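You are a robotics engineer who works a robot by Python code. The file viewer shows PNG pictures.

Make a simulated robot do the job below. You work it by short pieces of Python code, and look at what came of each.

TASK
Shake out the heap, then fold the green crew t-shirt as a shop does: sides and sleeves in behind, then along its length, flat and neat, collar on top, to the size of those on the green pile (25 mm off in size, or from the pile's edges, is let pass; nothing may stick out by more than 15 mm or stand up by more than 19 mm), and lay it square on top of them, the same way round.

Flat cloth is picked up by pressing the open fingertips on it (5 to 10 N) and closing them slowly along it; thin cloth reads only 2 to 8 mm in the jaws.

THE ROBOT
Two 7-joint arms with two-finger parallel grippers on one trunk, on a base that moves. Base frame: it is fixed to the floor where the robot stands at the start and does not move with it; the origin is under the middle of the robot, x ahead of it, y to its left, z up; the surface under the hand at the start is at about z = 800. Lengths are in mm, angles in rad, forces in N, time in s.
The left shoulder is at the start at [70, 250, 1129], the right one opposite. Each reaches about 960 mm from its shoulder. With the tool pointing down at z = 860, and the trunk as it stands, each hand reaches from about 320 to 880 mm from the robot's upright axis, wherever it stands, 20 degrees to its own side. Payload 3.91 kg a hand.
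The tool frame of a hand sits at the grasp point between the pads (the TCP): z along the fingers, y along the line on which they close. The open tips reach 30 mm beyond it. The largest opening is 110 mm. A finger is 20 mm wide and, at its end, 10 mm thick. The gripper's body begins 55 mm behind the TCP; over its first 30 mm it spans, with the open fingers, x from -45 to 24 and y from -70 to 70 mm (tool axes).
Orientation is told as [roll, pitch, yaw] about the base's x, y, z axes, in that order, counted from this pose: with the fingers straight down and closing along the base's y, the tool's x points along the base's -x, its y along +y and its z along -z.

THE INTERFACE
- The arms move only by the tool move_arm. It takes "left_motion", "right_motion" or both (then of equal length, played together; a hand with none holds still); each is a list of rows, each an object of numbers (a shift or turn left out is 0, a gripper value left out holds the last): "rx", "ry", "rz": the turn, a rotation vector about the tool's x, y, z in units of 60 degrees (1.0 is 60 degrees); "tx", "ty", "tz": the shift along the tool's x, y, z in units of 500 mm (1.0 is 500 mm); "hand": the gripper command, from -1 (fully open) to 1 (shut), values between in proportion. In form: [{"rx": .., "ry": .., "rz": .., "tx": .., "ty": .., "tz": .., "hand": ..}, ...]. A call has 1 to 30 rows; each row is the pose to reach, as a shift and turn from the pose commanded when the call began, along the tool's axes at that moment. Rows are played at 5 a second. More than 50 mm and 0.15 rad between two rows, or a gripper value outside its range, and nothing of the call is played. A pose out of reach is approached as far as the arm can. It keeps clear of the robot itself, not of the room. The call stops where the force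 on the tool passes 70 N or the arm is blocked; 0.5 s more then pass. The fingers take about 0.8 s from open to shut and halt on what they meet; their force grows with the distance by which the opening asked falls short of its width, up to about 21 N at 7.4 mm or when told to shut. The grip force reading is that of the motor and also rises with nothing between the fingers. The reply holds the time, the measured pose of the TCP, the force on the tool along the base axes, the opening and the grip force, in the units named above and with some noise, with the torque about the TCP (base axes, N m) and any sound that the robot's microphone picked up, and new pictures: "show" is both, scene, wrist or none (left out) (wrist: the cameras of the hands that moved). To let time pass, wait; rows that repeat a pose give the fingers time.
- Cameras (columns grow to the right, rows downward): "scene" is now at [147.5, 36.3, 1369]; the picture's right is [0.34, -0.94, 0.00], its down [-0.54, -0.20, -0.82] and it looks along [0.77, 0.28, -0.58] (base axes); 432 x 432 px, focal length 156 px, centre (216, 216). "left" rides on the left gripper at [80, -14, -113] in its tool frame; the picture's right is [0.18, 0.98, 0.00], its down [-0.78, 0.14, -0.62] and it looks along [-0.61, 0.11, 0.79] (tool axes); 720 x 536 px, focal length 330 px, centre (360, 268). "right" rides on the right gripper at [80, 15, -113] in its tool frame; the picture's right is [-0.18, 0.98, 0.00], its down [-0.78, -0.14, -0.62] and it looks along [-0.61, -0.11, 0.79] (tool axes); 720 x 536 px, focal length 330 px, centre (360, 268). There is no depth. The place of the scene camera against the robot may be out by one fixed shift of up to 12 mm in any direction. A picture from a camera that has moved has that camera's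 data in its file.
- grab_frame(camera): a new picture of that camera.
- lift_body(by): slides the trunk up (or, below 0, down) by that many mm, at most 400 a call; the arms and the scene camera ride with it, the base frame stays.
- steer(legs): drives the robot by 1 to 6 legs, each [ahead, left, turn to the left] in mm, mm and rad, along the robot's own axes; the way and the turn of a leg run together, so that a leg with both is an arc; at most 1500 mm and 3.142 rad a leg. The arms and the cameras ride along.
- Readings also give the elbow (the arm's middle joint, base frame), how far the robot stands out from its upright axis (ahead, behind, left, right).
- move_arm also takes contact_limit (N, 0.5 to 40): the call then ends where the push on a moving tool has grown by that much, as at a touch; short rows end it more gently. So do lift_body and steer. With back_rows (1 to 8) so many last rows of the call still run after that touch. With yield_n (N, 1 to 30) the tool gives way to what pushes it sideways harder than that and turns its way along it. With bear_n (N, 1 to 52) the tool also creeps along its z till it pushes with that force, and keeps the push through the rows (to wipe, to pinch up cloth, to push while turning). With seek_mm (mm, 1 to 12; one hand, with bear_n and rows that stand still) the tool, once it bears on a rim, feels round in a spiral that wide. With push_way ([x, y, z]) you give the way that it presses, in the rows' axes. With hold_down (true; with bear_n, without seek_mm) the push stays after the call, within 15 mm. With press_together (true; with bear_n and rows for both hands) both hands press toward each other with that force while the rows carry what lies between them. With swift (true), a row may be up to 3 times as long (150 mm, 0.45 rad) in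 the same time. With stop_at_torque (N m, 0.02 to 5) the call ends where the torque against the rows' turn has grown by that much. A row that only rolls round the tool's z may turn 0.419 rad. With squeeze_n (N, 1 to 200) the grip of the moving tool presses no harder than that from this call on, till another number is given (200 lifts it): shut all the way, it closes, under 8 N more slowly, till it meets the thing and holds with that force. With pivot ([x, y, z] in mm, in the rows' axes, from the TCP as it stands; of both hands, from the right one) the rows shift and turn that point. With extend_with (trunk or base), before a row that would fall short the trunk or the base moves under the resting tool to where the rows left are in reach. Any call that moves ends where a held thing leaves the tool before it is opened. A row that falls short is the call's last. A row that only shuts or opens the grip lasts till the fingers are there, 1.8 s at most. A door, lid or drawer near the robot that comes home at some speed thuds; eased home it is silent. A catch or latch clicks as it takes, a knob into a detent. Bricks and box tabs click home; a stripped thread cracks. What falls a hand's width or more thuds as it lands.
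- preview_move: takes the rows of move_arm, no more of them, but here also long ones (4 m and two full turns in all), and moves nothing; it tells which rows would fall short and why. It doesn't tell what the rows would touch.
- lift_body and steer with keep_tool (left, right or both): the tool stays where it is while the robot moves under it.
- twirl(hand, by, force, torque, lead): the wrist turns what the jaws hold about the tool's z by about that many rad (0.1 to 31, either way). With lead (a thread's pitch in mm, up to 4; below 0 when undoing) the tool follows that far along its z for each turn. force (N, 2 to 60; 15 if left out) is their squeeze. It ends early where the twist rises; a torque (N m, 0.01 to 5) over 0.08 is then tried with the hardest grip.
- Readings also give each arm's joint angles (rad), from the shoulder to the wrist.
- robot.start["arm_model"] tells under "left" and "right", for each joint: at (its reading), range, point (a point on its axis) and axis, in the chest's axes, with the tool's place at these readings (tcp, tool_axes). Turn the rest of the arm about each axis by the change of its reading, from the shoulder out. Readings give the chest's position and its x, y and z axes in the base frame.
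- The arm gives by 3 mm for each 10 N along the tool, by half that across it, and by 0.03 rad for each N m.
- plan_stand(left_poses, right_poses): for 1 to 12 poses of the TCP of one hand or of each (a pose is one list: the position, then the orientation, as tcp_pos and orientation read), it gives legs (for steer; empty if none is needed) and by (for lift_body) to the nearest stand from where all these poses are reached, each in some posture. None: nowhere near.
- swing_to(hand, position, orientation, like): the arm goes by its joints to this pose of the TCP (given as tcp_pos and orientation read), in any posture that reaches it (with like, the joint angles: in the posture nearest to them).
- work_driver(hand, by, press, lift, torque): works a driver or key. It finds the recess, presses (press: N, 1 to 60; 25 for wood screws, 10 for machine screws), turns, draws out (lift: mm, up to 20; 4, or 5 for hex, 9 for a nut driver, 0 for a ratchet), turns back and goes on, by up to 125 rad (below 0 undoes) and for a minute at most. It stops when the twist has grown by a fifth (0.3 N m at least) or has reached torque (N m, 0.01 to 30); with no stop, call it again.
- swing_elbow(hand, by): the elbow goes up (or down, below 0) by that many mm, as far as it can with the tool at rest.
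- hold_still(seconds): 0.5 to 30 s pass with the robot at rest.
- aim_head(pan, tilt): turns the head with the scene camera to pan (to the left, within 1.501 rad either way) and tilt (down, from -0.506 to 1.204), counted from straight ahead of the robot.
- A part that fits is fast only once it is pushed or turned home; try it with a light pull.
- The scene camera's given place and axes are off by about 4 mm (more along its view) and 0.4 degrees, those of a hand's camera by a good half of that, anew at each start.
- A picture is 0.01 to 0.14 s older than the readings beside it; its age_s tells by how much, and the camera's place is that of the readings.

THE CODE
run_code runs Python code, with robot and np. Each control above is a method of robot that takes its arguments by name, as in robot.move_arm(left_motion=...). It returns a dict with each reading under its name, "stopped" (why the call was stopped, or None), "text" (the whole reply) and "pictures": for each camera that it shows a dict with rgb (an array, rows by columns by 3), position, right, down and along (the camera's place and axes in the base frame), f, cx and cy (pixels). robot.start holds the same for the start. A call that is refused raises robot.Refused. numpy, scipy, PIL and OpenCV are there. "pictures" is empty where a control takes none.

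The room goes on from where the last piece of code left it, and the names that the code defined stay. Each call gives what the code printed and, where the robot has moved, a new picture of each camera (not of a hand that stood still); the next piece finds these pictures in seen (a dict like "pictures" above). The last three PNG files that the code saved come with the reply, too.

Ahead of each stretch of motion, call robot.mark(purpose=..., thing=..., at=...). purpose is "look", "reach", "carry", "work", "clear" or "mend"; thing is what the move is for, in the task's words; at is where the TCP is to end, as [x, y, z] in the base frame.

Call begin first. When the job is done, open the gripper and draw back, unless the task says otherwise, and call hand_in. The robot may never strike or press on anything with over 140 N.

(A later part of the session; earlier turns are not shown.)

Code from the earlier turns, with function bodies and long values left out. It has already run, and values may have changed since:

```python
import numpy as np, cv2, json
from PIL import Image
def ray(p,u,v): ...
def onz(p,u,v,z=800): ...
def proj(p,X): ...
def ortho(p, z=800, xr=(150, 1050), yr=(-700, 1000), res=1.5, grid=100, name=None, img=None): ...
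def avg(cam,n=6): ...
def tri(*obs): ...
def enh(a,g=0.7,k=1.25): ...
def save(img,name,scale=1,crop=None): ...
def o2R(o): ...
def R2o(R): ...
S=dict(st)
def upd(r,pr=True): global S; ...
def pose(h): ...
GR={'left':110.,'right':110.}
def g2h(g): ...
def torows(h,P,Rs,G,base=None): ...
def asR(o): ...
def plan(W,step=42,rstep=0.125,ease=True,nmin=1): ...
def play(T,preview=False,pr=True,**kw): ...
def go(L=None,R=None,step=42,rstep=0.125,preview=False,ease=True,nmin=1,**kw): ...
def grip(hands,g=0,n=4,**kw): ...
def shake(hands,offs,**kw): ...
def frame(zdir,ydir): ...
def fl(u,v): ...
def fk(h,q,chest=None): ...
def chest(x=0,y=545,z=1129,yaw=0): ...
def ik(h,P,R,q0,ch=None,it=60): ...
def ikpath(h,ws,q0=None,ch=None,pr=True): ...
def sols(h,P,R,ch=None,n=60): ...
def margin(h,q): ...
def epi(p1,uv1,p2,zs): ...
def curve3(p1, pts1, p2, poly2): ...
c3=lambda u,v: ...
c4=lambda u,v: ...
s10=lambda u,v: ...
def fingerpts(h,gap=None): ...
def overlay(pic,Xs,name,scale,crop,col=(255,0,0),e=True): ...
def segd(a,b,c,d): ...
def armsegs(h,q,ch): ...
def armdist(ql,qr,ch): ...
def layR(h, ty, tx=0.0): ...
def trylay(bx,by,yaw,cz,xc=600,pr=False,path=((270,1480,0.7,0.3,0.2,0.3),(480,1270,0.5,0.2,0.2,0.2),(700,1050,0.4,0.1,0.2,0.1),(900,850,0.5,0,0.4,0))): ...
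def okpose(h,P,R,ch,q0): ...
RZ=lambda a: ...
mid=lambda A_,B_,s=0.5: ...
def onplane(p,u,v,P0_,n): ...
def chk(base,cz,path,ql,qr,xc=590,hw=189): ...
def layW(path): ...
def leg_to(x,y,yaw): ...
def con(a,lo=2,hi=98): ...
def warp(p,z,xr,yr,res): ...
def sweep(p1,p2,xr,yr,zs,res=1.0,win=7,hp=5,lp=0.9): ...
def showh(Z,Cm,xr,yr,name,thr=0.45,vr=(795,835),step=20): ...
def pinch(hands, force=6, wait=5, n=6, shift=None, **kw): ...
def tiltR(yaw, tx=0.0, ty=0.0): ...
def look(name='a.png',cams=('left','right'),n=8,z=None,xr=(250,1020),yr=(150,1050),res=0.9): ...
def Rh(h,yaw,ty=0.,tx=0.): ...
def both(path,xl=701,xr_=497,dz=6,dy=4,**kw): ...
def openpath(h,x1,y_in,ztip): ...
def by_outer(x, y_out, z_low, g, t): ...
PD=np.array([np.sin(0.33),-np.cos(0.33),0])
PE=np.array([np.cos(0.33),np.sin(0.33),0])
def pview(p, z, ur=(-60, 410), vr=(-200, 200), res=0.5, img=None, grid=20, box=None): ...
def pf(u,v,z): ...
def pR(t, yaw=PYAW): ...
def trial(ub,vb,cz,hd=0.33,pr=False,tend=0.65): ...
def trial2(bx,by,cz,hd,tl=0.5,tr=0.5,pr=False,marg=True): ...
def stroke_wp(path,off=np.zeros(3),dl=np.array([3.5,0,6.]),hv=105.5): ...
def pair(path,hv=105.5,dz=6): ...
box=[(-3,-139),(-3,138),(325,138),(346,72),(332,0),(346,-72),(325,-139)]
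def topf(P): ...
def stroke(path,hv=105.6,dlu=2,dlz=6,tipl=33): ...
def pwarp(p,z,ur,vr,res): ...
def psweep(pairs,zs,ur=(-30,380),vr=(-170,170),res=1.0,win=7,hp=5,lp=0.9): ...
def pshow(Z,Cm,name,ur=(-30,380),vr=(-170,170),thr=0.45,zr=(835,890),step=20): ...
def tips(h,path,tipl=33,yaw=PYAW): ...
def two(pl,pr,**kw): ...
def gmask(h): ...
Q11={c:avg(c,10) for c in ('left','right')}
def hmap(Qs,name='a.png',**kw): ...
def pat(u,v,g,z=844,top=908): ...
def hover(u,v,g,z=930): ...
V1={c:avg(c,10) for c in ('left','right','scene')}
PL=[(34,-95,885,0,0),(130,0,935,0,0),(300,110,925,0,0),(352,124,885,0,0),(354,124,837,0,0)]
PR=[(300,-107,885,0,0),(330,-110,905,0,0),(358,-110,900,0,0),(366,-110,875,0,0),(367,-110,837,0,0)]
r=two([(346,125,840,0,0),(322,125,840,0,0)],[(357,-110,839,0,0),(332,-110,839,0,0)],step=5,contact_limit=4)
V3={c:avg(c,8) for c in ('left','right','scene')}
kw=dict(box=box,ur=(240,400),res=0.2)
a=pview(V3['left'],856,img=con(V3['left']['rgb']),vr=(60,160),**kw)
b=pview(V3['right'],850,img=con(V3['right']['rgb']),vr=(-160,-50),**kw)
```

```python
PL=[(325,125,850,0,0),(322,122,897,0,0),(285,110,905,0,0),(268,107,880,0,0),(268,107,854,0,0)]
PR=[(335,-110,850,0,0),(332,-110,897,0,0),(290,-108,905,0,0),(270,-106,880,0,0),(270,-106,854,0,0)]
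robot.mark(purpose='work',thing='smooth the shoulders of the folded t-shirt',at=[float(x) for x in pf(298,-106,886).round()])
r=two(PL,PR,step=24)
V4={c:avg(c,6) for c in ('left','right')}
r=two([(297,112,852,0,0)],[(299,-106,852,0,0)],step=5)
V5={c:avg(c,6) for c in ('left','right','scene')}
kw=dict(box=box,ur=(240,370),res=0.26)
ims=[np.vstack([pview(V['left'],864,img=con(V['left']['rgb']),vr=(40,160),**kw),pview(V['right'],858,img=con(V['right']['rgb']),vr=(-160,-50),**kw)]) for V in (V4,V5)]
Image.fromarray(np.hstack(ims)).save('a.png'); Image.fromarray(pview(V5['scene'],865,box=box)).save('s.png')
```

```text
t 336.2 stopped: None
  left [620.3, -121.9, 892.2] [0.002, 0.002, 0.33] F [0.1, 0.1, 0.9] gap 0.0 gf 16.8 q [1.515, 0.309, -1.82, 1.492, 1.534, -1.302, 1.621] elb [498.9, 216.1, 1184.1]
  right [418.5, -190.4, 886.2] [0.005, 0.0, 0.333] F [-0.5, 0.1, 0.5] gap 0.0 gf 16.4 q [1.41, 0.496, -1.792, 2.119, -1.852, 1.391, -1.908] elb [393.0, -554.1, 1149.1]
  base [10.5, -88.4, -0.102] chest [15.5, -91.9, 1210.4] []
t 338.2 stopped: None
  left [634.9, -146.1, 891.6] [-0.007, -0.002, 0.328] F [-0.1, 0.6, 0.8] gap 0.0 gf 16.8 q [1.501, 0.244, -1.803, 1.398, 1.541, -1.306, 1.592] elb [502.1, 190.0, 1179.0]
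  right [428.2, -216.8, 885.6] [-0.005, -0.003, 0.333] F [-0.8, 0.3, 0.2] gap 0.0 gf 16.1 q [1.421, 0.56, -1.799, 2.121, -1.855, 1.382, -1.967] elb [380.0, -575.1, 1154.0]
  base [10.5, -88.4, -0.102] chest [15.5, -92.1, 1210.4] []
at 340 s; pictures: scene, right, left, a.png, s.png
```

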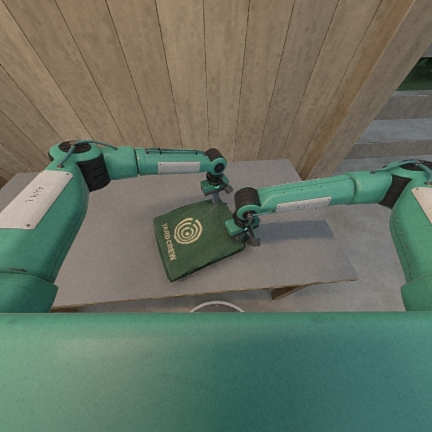

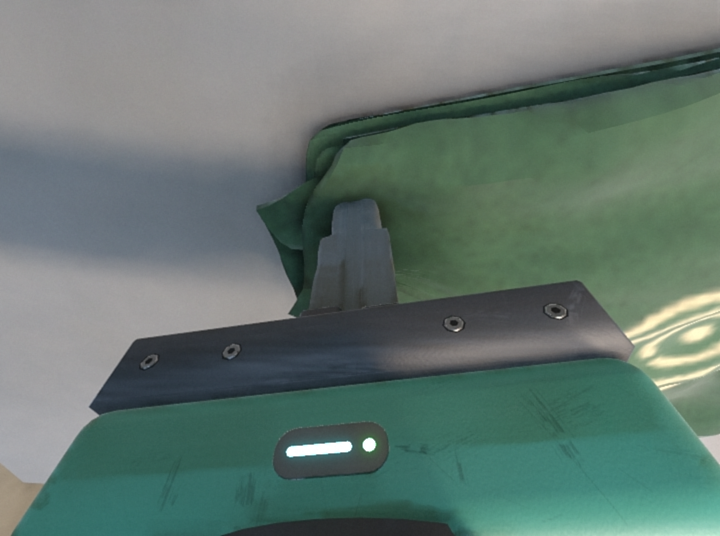

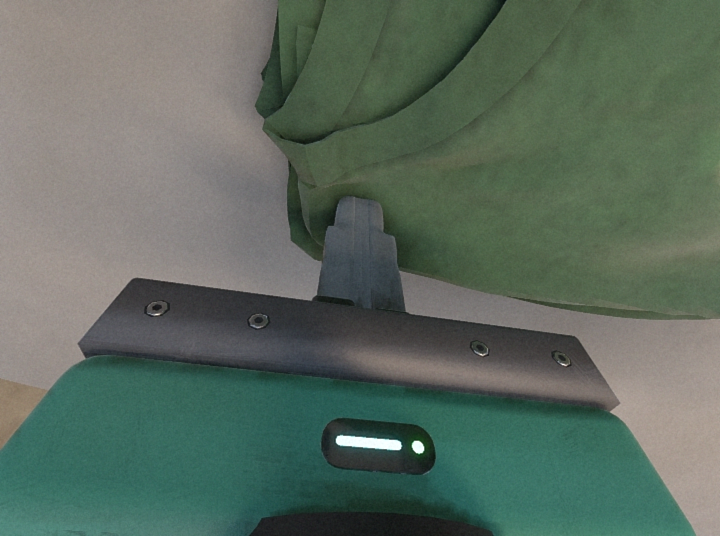

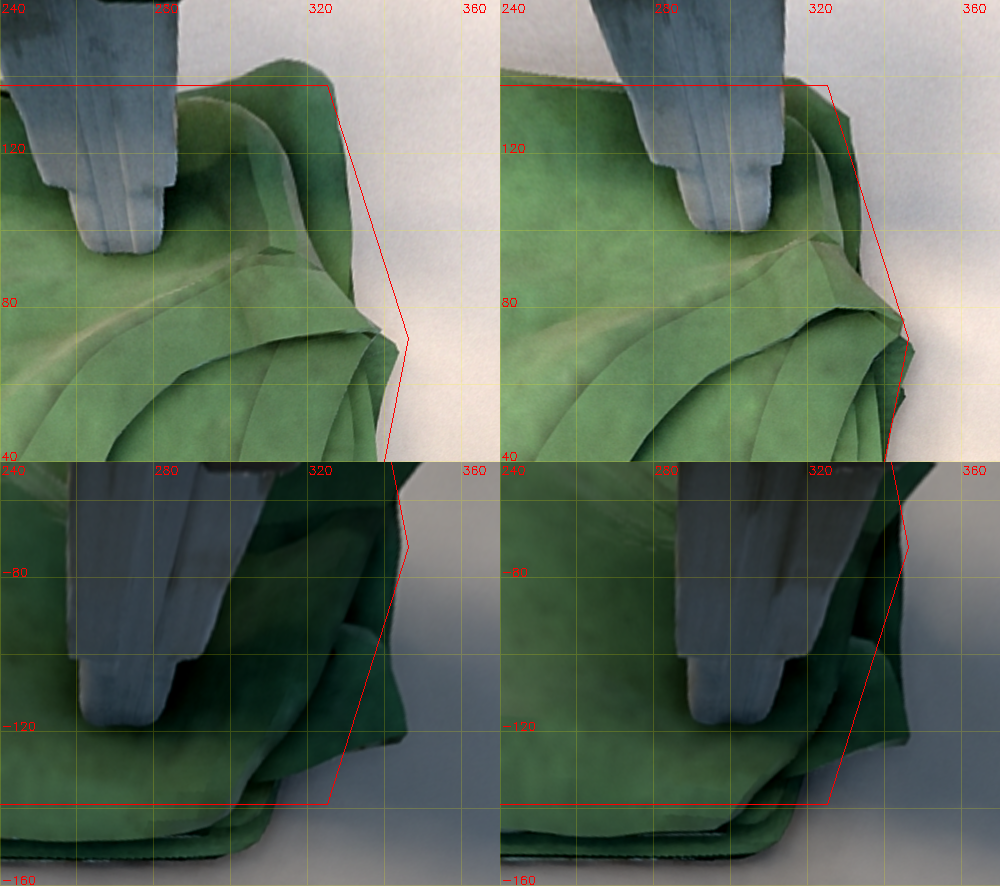

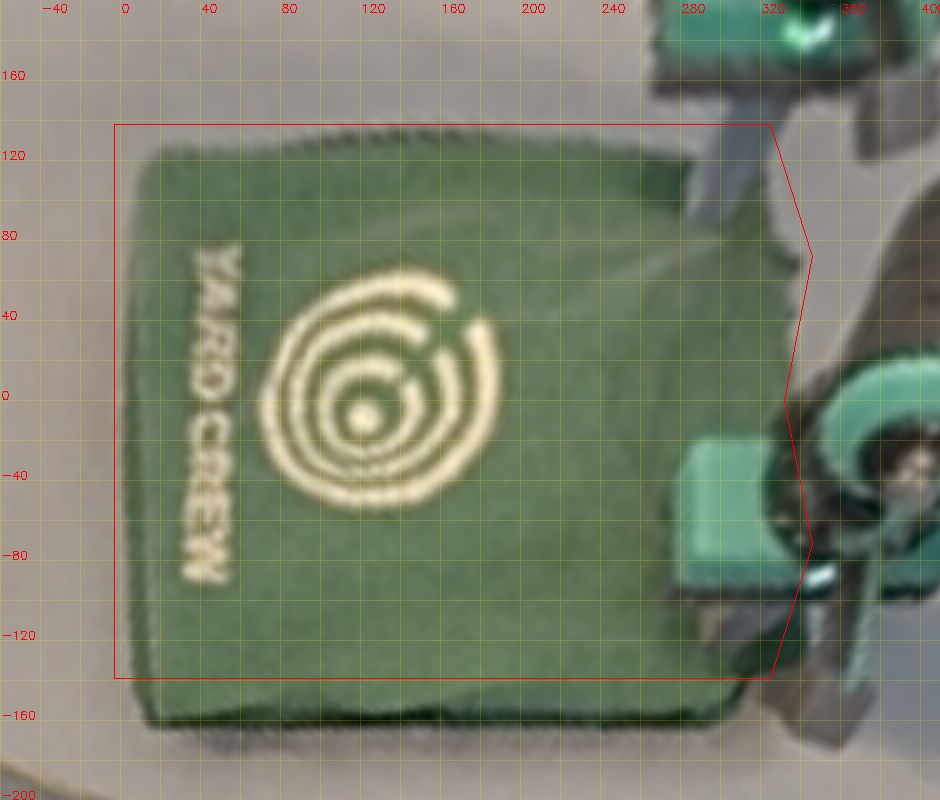

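```python
PL=[(297,112,885,0,0),(240,102,930,0,0)]
PR=[(299,-106,885,0,0),(240,-95,930,0,0)]
robot.mark(purpose='reach',thing='fold of the t-shirt',at=[float(x) for x in pf(26,-92,871).round()])
r=two(PL,PR,step=30); V6={c:avg(c,8) for c in ('left','right','scene')}
kw=dict(box=box,ur=(200,370),res=0.3)
Image.fromarray(np.vstack([pview(V6['left'],866,img=con(V6['left']['rgb']),vr=(20,160),**kw),pview(V6['right'],860,img=con(V6['right']['rgb']),vr=(-160,20),**kw)])).save('b.png')
r=two([(70,92,925,0,0),(27,88,890,0,0),(25,88,850,0,0)],[(70,-92,925,0,0),(27,-92,890,0,0),(25,-92,850,0,0)],step=32)
r=two([(25,88,836,0,0)],[(25,-92,835,0,0)],step=4,ease=False,contact_limit=5)
V7={c:avg(c,8) for c in ('left','right','scene')}
def foldview(V): 
    kw=dict(box=box,ur=(-40,90),res=0.33)
    return np.vstack([pview(V['left'],850,img=con(V['left']['rgb']),vr=(10,160),**kw),pview(V['right'],844,img=con(V['right']['rgb']),vr=(-165,-40),**kw)])
Image.fromarray(foldview(V7)).save('a.png')
```

```text
t 341.4 stopped: None
  left [607.0, -96.5, 969.5] [0.004, 0.002, 0.328] F [0.5, -0.2, 0.2] gap 0.0 gf 16.2 q [1.607, 0.401, -1.756, 1.627, 1.593, -1.4, 1.646] elb [492.0, 251.9, 1224.9]
  right [419.7, -158.2, 963.2] [0.003, -0.003, 0.331] F [-0.1, -0.3, -0.1] gap 0.0 gf 15.9 q [1.527, 0.417, -1.702, 2.128, -1.691, 1.463, -1.85] elb [413.1, -526.2, 1196.0]
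  base [10.5, -88.5, -0.102] chest [15.8, -92.1, 1214.6] []
t 344.6 stopped: None
  left [523.8, 103.1, 888.8] [-0.002, -0.001, 0.335] F [0.1, 0.4, 0.6] gap 0.0 gf 16.7 q [1.545, 0.915, -1.908, 2.042, 1.384, -1.262, 1.592] elb [392.1, 429.9, 1197.0]
  right [354.0, 46.5, 882.4] [0.002, 0.003, 0.328] F [-0.2, -0.1, 0.2] gap 0.0 gf 16.3 q [1.386, -0.145, -1.799, 1.806, -1.798, 1.421, -1.578] elb [447.0, -308.1, 1134.1]
  base [10.5, -88.4, -0.102] chest [15.0, -89.5, 1210.2] []
t 345.8 stopped: None
  left [523.4, 103.6, 875.5] [-0.002, -0.001, 0.335] F [0.0, 0.3, 2.4] gap 0.0 gf 16.2 q [1.52, 0.909, -1.913, 2.028, 1.36, -1.243, 1.593] elb [393.0, 427.8, 1191.1]
  right [353.9, 46.7, 869.4] [0.002, 0.002, 0.328] F [0.3, -0.4, 3.8] gap 0.0 gf 16.4 q [1.368, -0.147, -1.82, 1.792, -1.819, 1.403, -1.581] elb [446.0, -307.0, 1127.1]
  base [10.5, -88.5, -0.102] chest [14.7, -89.4, 1210.2] []
at 347 s; pictures: scene, right, left, b.png, a.png
```

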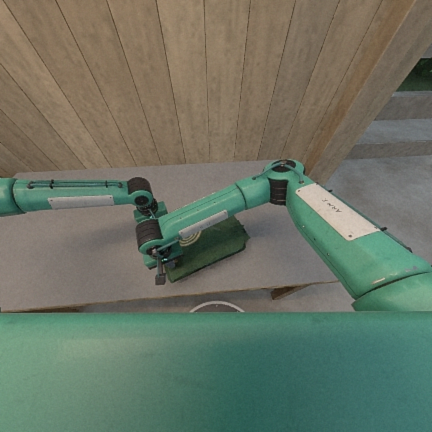

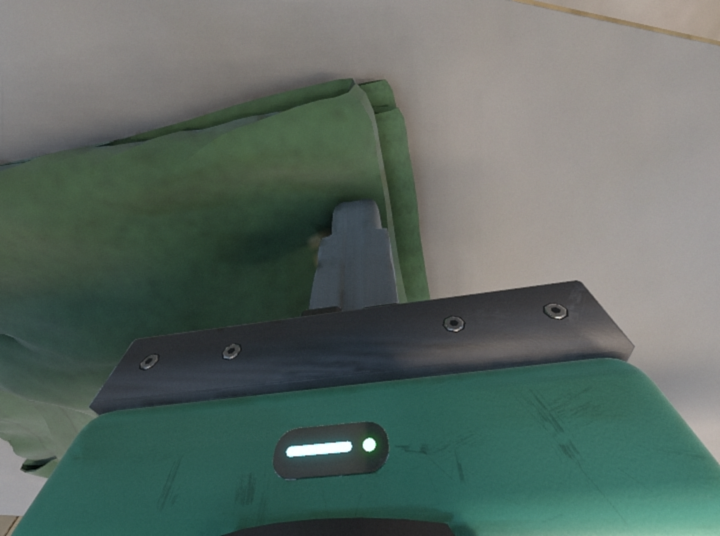

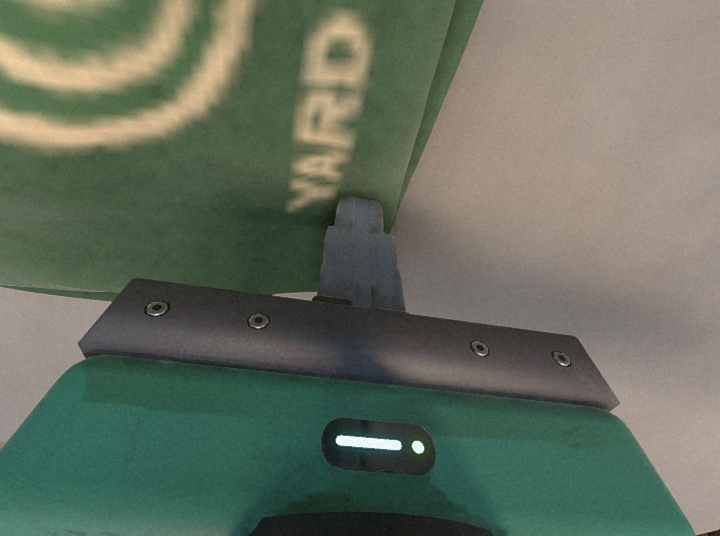

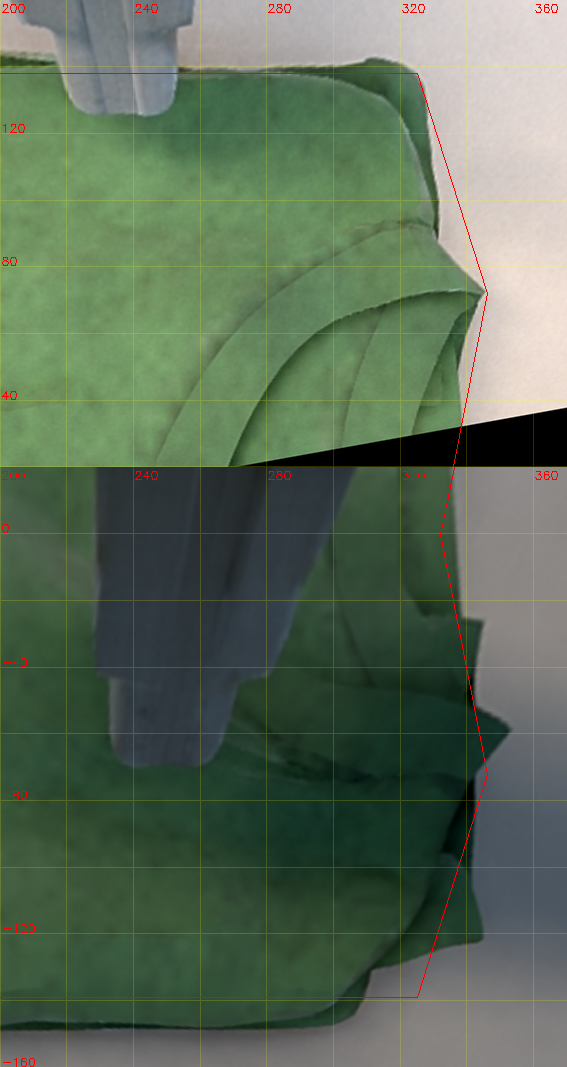

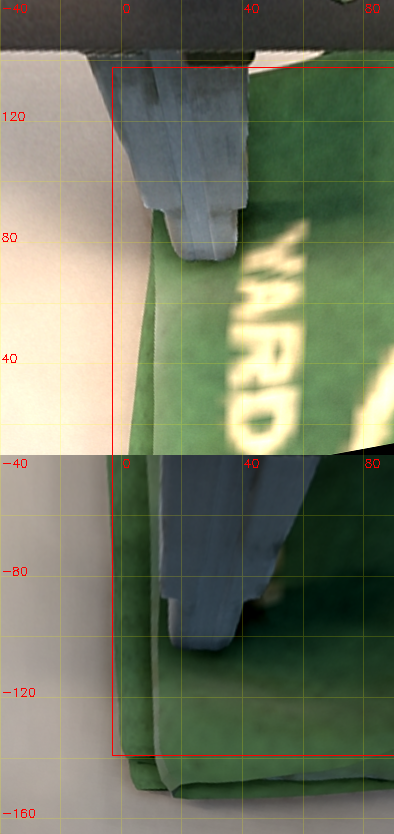

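```python
robot.mark(purpose='work',thing='square the folded t-shirt on the green pile',at=[float(x) for x in pf(9,-90,869).round()])
r=go(R=tips('right',[(9,-90,835,0,0)]),step=3)
V8={c:avg(c,8) for c in ('left','right','scene')}
Image.fromarray(np.hstack([foldview(V7),foldview(V8)])).save('a.png')
Image.fromarray(np.vstack([pview(V['scene'],860,box=box,vr=(-180,0)) for V in (V7,V8)])).save('s.png')
```

```text
t 348.4 stopped: None
  left [523.4, 103.5, 875.5] [-0.002, -0.001, 0.335] F [-0.1, 0.4, 2.0] gap 0.0 gf 16.6 q [1.52, 0.909, -1.913, 2.028, 1.361, -1.243, 1.593] elb [393.0, 427.8, 1191.1]
  right [349.2, 62.2, 867.7] [-0.005, -0.005, 0.326] F [0.2, -1.6, 3.0] gap 0.0 gf 16.5 q [1.363, -0.19, -1.824, 1.759, -1.822, 1.41, -1.567] elb [443.0, -288.9, 1126.0]
  base [10.5, -88.5, -0.102] chest [14.8, -89.5, 1210.2] []
at 349 s; pictures: scene, right, a.png, s.png
```

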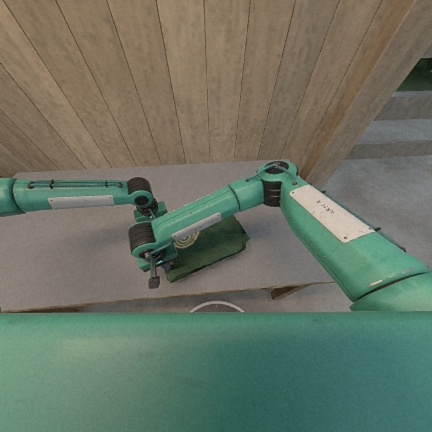

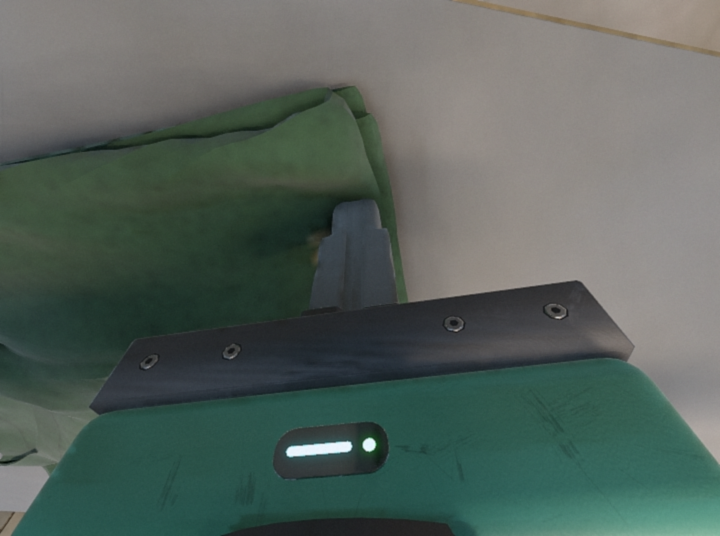

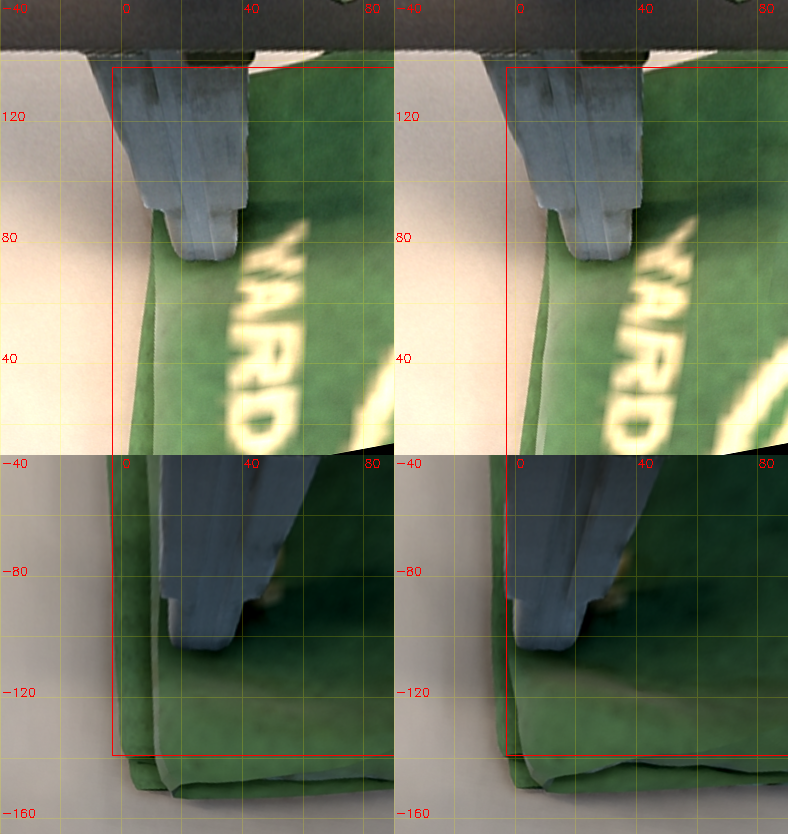

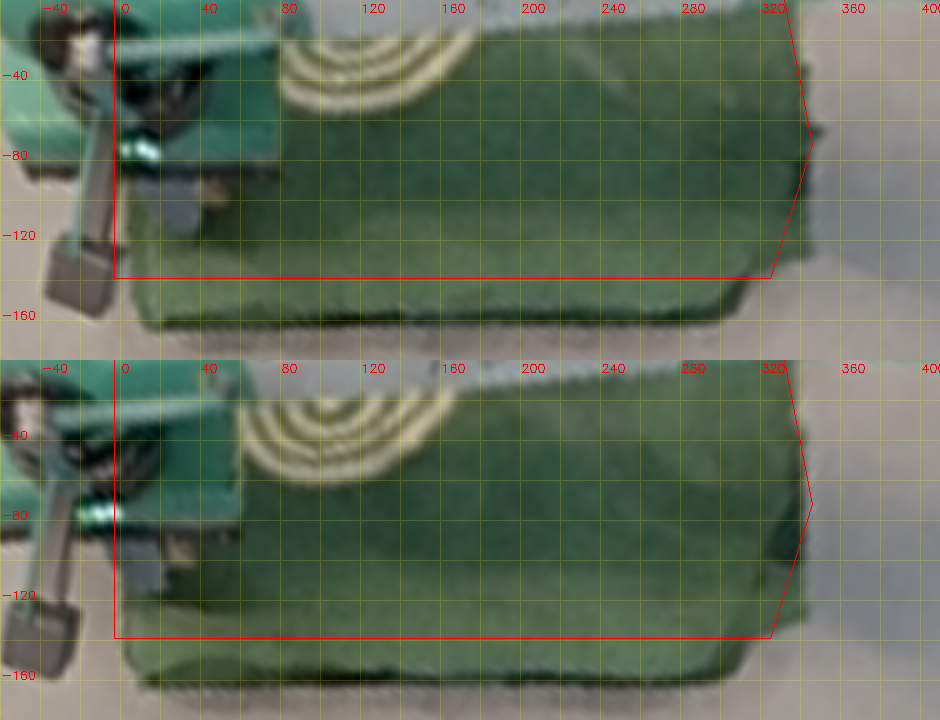

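```python
PL=[(25,88,880,0,0),(30,70,930,0,0),(50,-10,950,0,0),(70,-70,945,0,0),(72,-80,935,0,0)]
PR=[(9,-90,880,0,0),(110,-105,925,0,0),(230,-110,920,0,0),(270,-110,890,0,0),(271,-110,843,0,0)]
r=two(PL,PR,step=32,preview=True)
if 'every row' in r['text']:
    robot.mark(purpose='work',thing='draw the near shoulder of the folded t-shirt over the hem',at=[float(x) for x in pf(297,-109,876).round()])
    r=two(PL,PR,step=32); V9={c:avg(c,6) for c in ('left','right')}
    r=go(R=tips('right',[(296,-109,843,0,0)]),step=4); V10={c:avg(c,6) for c in ('left','right','scene')}
    def nearview(V):
        return np.hstack([pview(V['left'],852,img=con(V['left']['rgb']),ur=(-20,130),vr=(-165,-50),res=0.3,box=box),pview(V['right'],856,img=enh(V['right']['rgb'],0.6,1.5),ur=(220,370),vr=(-165,-50),res=0.3,box=box)])
    Image.fromarray(np.vstack([nearview(V9),nearview(V10)])).save('a.png'); Image.fromarray(pview(V10['scene'],865,box=box)).save('s.png')
```

```text
14 rows; every row is in reach
t 352.7 stopped: None
  left [380.2, 4.1, 972.7] [-0.002, 0.0, 0.326] F [-0.2, 0.1, 0.3] gap 0.0 gf 16.7 q [1.651, 0.702, -1.822, 2.416, 1.457, -1.391, 2.138] elb [443.9, 361.9, 1232.1]
  right [417.0, -191.9, 876.3] [0.002, 0.002, 0.335] F [-0.7, 0.2, 5.7] gap 0.0 gf 16.3 q [1.405, 0.496, -1.817, 2.11, -1.869, 1.372, -1.911] elb [393.0, -554.0, 1146.9]
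  base [10.5, -88.5, -0.102] chest [14.5, -91.2, 1210.5] []
t 355.6 stopped: None
  left [380.3, 4.5, 973.0] [-0.002, 0.0, 0.326] F [0.0, 0.0, 0.3] gap 0.0 gf 16.4 q [1.653, 0.703, -1.822, 2.417, 1.459, -1.393, 2.138] elb [442.9, 363.0, 1232.1]
  right [424.5, -215.8, 875.4] [0.0, 0.005, 0.328] F [-0.7, 0.6, 0.9] gap 0.0 gf 16.7 q [1.412, 0.557, -1.822, 2.114, -1.864, 1.36, -1.96] elb [380.0, -574.0, 1151.1]
  base [10.5, -88.5, -0.102] chest [14.9, -91.2, 1210.5] []
at 357 s; pictures: scene, right, left, a.png, s.png
```

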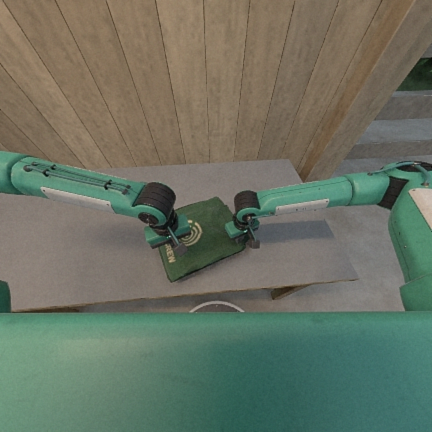

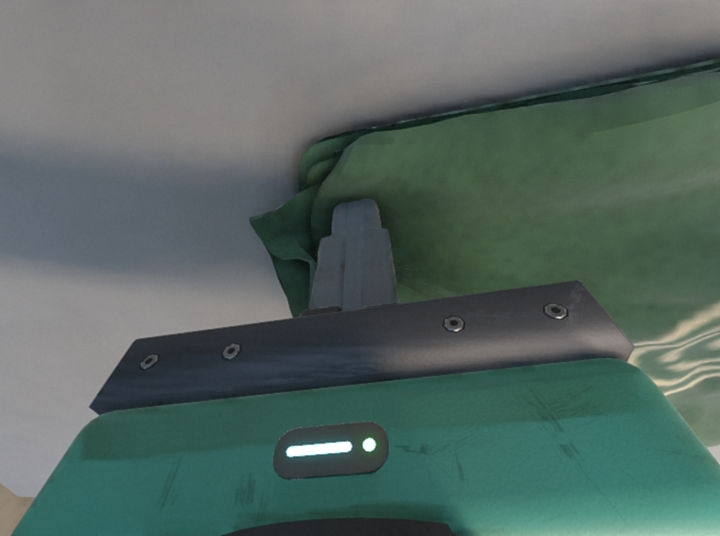

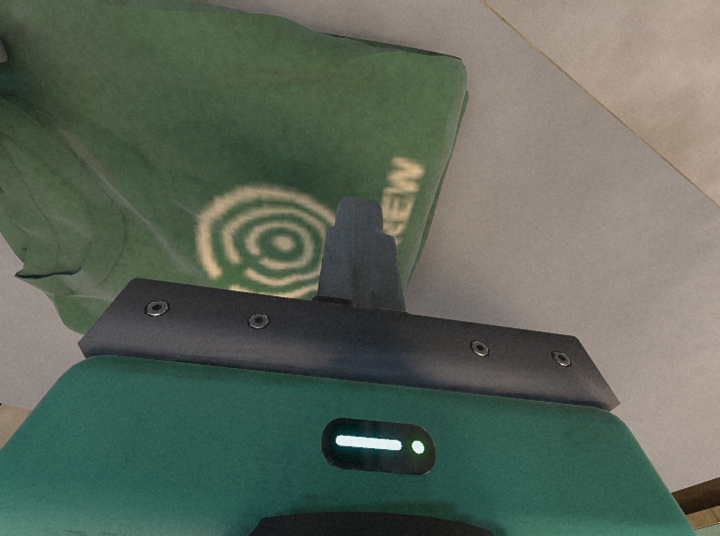

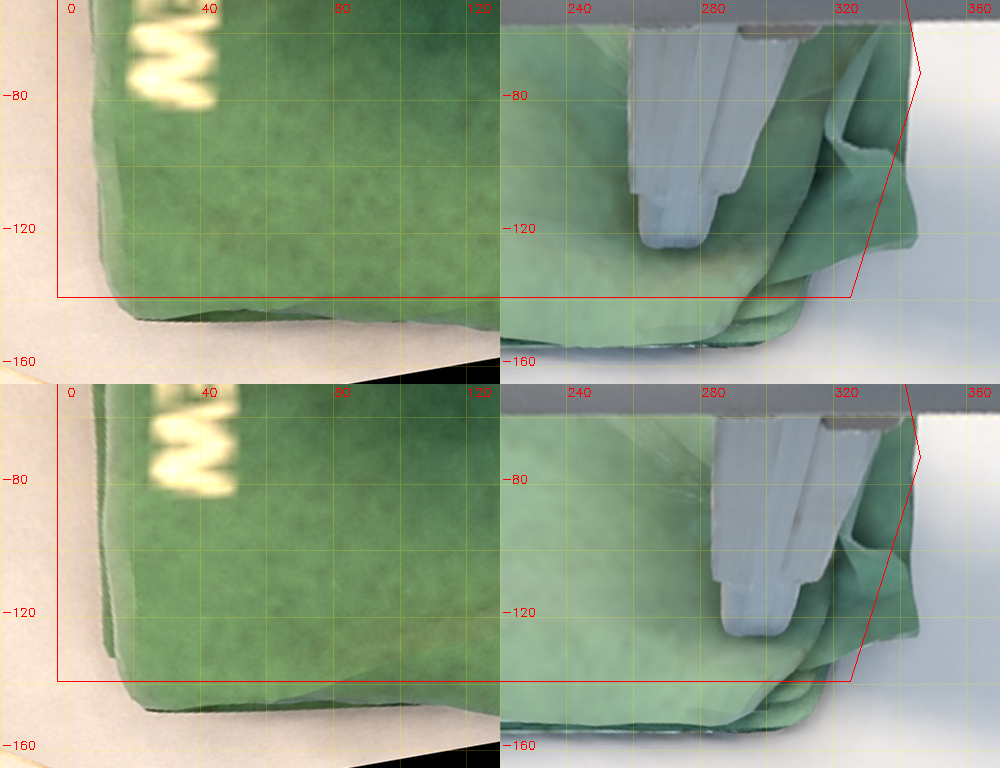

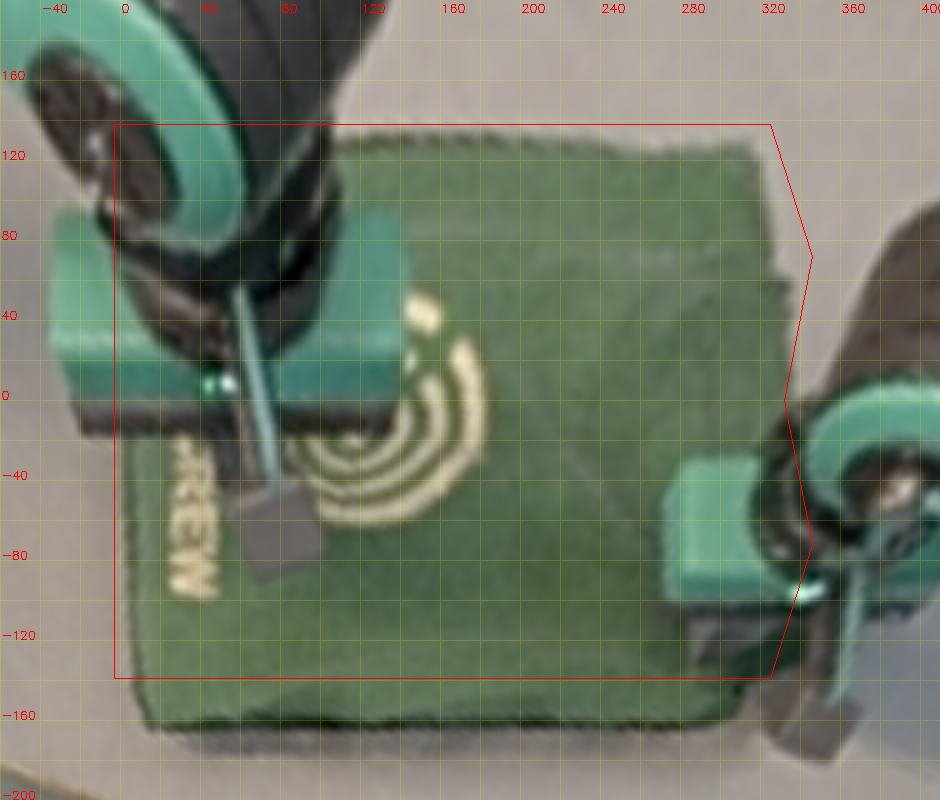

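```python
def drag(h,du,dv,N=4,n=6,wait=4):
    p,R=pose(h); d=du*PD+dv*PE
    P=[p]*wait+[p+d*(i+1)/n for i in range(n)]
    r=robot.move_arm(**{h+'_motion':torows(h,P,[R]*len(P),[GR[h]]*len(P))},bear_n=N); upd(r); print(topf(S[h+'_tcp_pos'])); return r
r=drag('right',14,1,N=4.5)
V11={c:avg(c,6) for c in ('left','right','scene')}
Image.fromarray(np.vstack([nearview(V10),nearview(V11)])).save('a.png')
```

```text
t 363.1 stopped: None
  left [380.2, 4.4, 973.0] [-0.002, 0.0, 0.326] F [0.0, 0.1, 0.0] gap 0.0 gf 16.1 q [1.653, 0.703, -1.822, 2.416, 1.459, -1.393, 2.138] elb [442.9, 363.0, 1232.1]
  right [429.6, -228.4, 870.1] [0.002, 0.005, 0.326] F [-1.2, 1.2, 1.6] gap 0.0 gf 16.8 q [1.407, 0.586, -1.829, 2.105, -1.871, 1.346, -1.997] elb [372.9, -583.9, 1150.1]
  base [10.5, -88.4, -0.102] chest [14.7, -91.4, 1210.5] []
[ 309.9 -108.7  870.1]
at 365 s; pictures: scene, right, a.png
```

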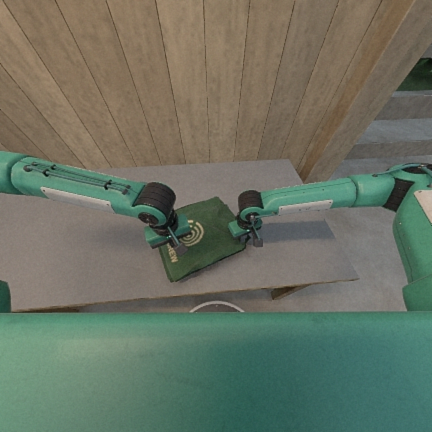

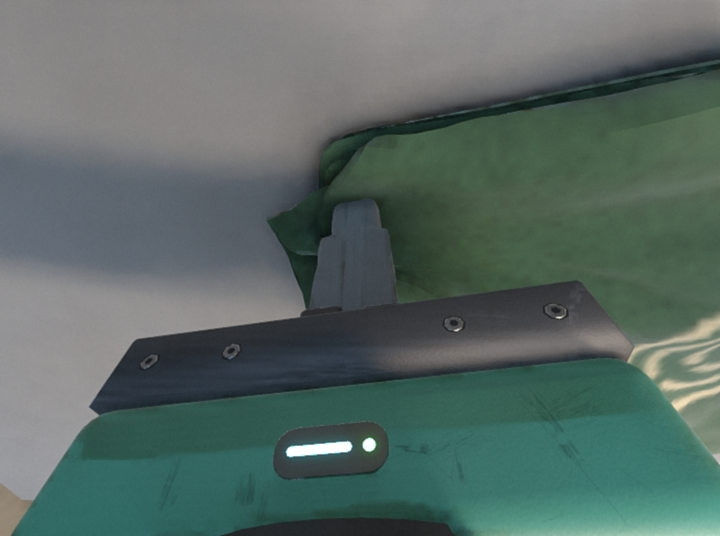

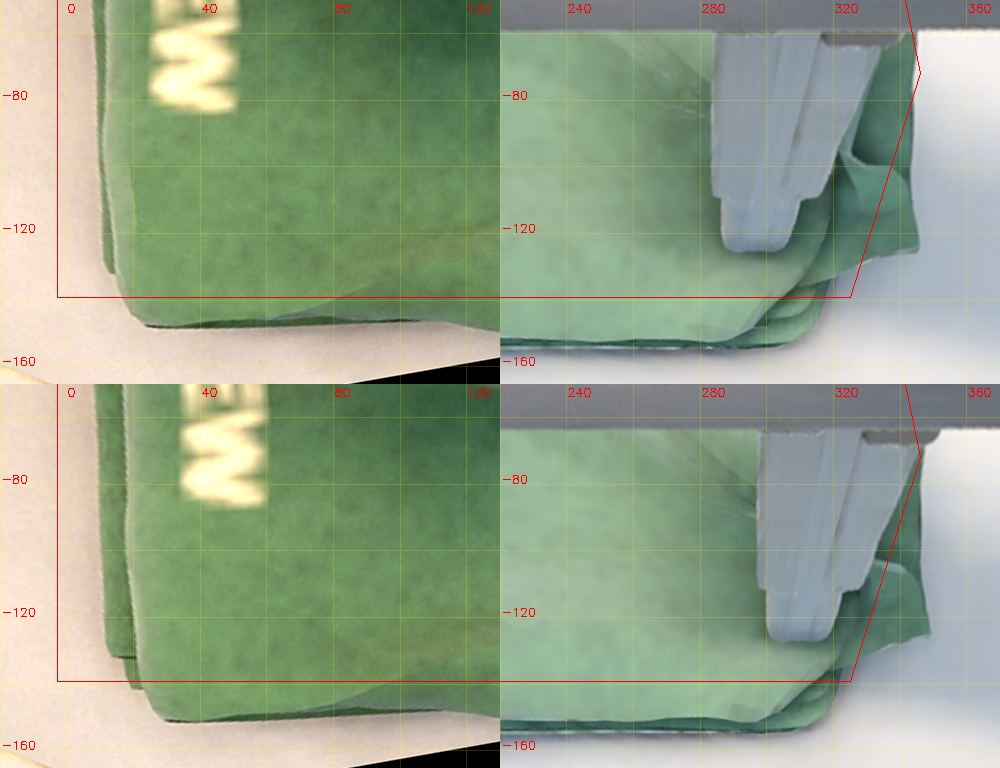

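```python
robot.mark(purpose='work',thing='draw the near shoulder of the folded t-shirt over the hem',at=[float(x) for x in pf(290,-116,874).round()])
r=go(R=tips('right',[(309,-109,872,0,0),(292,-113,886,0,0),(277,-116,872,0,0),(277,-116,846,0,0)]),step=20)
V12={c:avg(c,6) for c in ('left','right')}
r=drag('right',14,0,N=4,wait=3)
V13={c:avg(c,6) for c in ('left','right','scene')}
Image.fromarray(np.vstack([nearview(V12),nearview(V13)])).save('a.png'); Image.fromarray(pview(V13['scene'],865,box=box)).save('s.png')
```

```text
t 366.7 stopped: None
  left [380.3, 4.3, 973.0] [-0.002, 0.0, 0.325] F [-0.1, -0.2, 0.2] gap 0.0 gf 17.4 q [1.653, 0.703, -1.822, 2.417, 1.459, -1.393, 2.138] elb [443.9, 363.1, 1232.1]
  right [412.6, -199.3, 878.1] [-0.003, -0.002, 0.337] F [-0.8, -0.1, 0.4] gap 0.0 gf 16.2 q [1.403, 0.517, -1.815, 2.135, -1.88, 1.381, -1.908] elb [388.1, -561.2, 1147.1]
  base [10.5, -88.5, -0.102] chest [14.9, -91.4, 1210.5] []
t 369.0 stopped: None
  left [380.2, 4.4, 973.0] [-0.002, 0.0, 0.326] F [-0.1, -0.1, 0.2] gap 0.0 gf 15.9 q [1.653, 0.703, -1.822, 2.416, 1.459, -1.393, 2.138] elb [442.9, 362.8, 1232.1]
  right [417.1, -212.7, 871.1] [-0.002, -0.003, 0.337] F [-1.1, 0.8, 1.2] gap 0.0 gf 16.5 q [1.396, 0.552, -1.826, 2.129, -1.892, 1.363, -1.943] elb [380.0, -572.0, 1145.1]
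  base [10.5, -88.5, -0.102] chest [14.8, -91.3, 1210.5] []
[ 291.  -115.4  871.1]
at 369 s; pictures: scene, right, a.png, s.png
```

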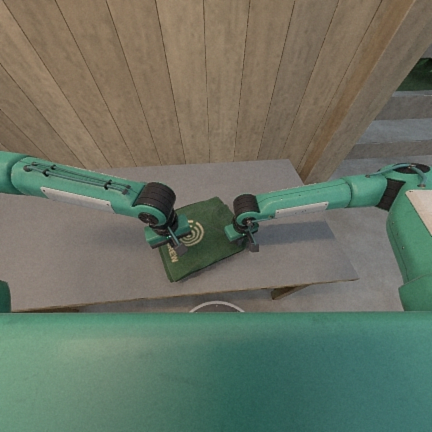

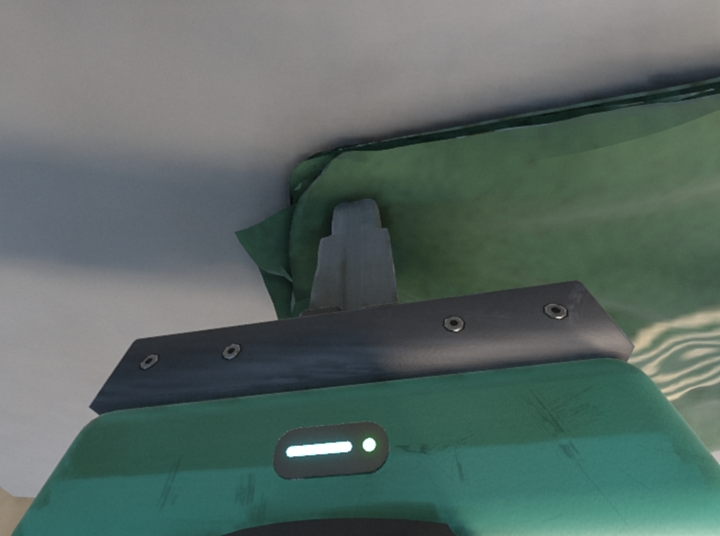

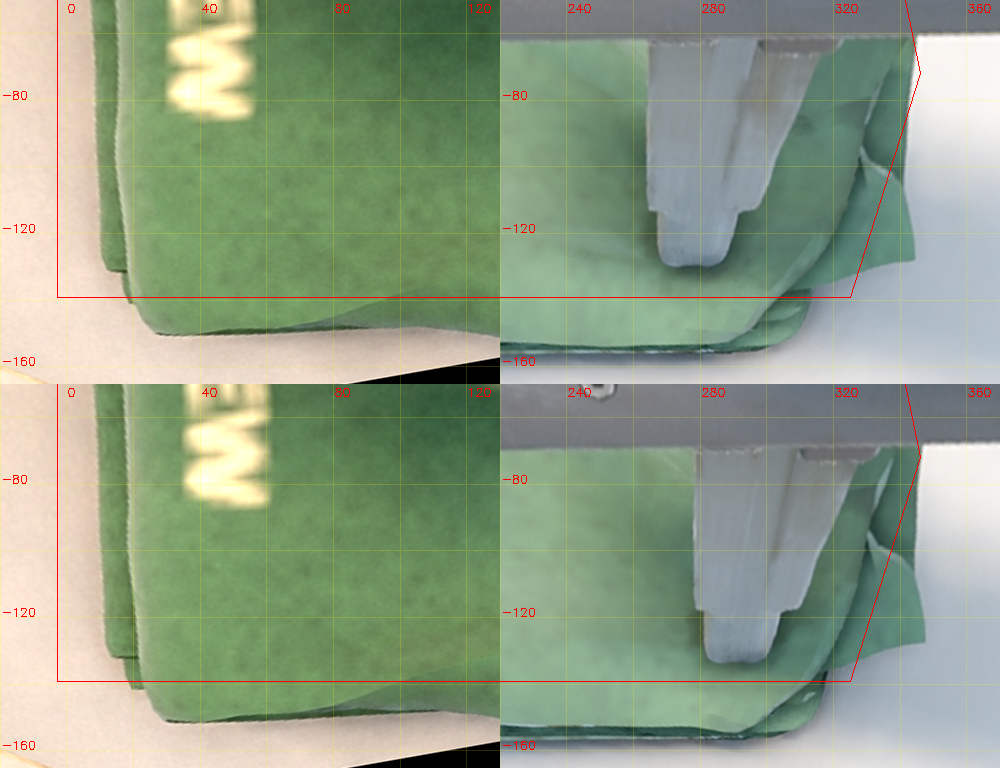

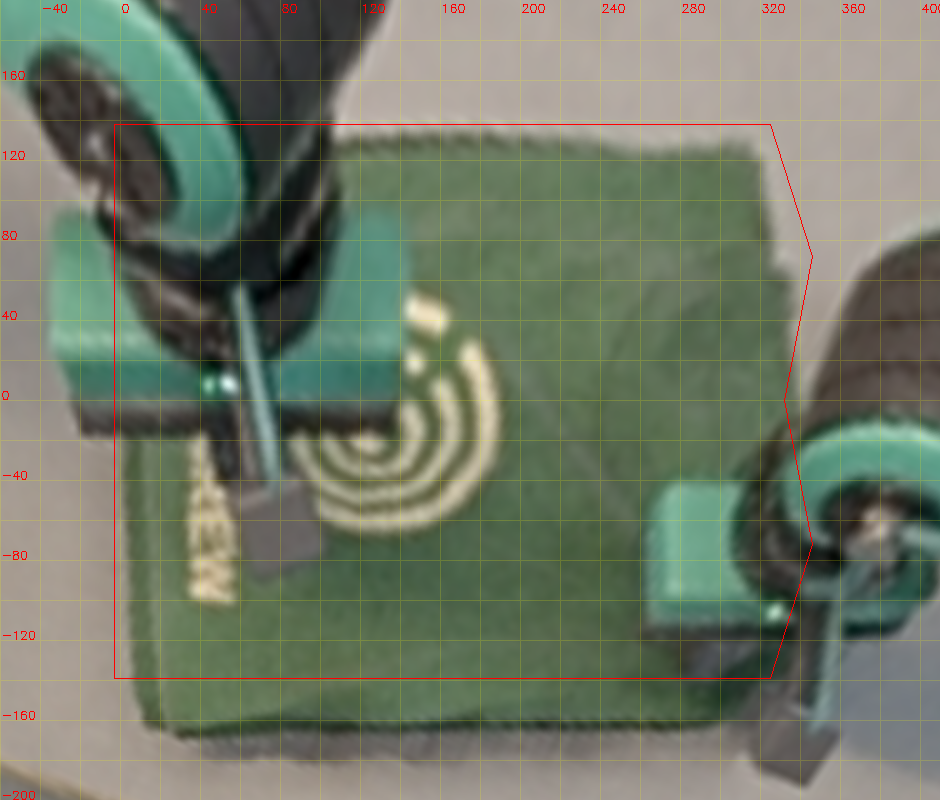

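```python
PL=[(130,20,945,0,0),(240,95,925,0,0),(280,104,890,0,0),(281,104,846,0,0)]
r=go(L=tips('left',PL),step=32,preview=True)
if 'every row' in r['text']:
    robot.mark(purpose='work',thing='square the folded t-shirt on the green pile',at=[float(x) for x in pf(285,114,880).round()])
    r=go(L=tips('left',PL),step=32); V14={c:avg(c,6) for c in ('left','right')}
    m={}
    for h,(du,dv) in (('left',(3,11)),('right',(0,11))):
        p,Rr=pose(h); d=du*PD+dv*PE; P=[p]*3+[p+d*(i+1)/5 for i in range(5)]; m[h+'_motion']=torows(h,P,[Rr]*8,[0]*8)
    r=upd(robot.move_arm(**m,bear_n=3.5))
    V15={c:avg(c,6) for c in ('left','right','scene')}
    kw=dict(box=box,ur=(200,370),res=0.34)
    ims=[np.vstack([pview(V['left'],866,img=con(V['left']['rgb']),vr=(30,165),**kw),pview(V['right'],860,img=enh(V['right']['rgb'],0.6,1.5),vr=(-170,-50),**kw)]) for V in (V14,V15)]
    Image.fromarray(np.hstack(ims)).save('a.png'); Image.fromarray(pview(V15['scene'],865,box=box)).save('s.png')
```

```text
13 rows; every row is in reach
t 372.0 stopped: None
  left [621.8, -135.7, 885.0] [0.009, 0.002, 0.326] F [-0.3, 0.3, 3.8] gap 0.0 gf 16.3 q [1.491, 0.272, -1.806, 1.449, 1.522, -1.314, 1.616] elb [500.0, 201.0, 1174.8]
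  right [416.4, -213.5, 871.6] [-0.002, -0.003, 0.337] F [-0.3, 0.6, 0.8] gap 0.0 gf 16.1 q [1.398, 0.552, -1.826, 2.133, -1.894, 1.365, -1.941] elb [380.0, -573.1, 1146.0]
  base [10.5, -88.4, -0.102] chest [14.8, -92.0, 1210.8] []
t 375.2 stopped: None
  left [632.8, -134.4, 884.0] [0.009, 0.002, 0.326] F [-0.7, 0.0, 1.3] gap 0.0 gf 16.4 q [1.485, 0.265, -1.799, 1.41, 1.527, -1.316, 1.583] elb [500.2, 199.0, 1172.9]
  right [427.0, -210.0, 868.7] [-0.002, -0.002, 0.337] F [-1.8, -0.3, 1.9] gap 0.0 gf 16.8 q [1.396, 0.538, -1.822, 2.096, -1.883, 1.36, -1.963] elb [383.0, -568.1, 1145.0]
  base [10.5, -88.5, -0.102] chest [15.0, -92.0, 1210.7] []
at 376 s; pictures: scene, right, left, a.png, s.png
```

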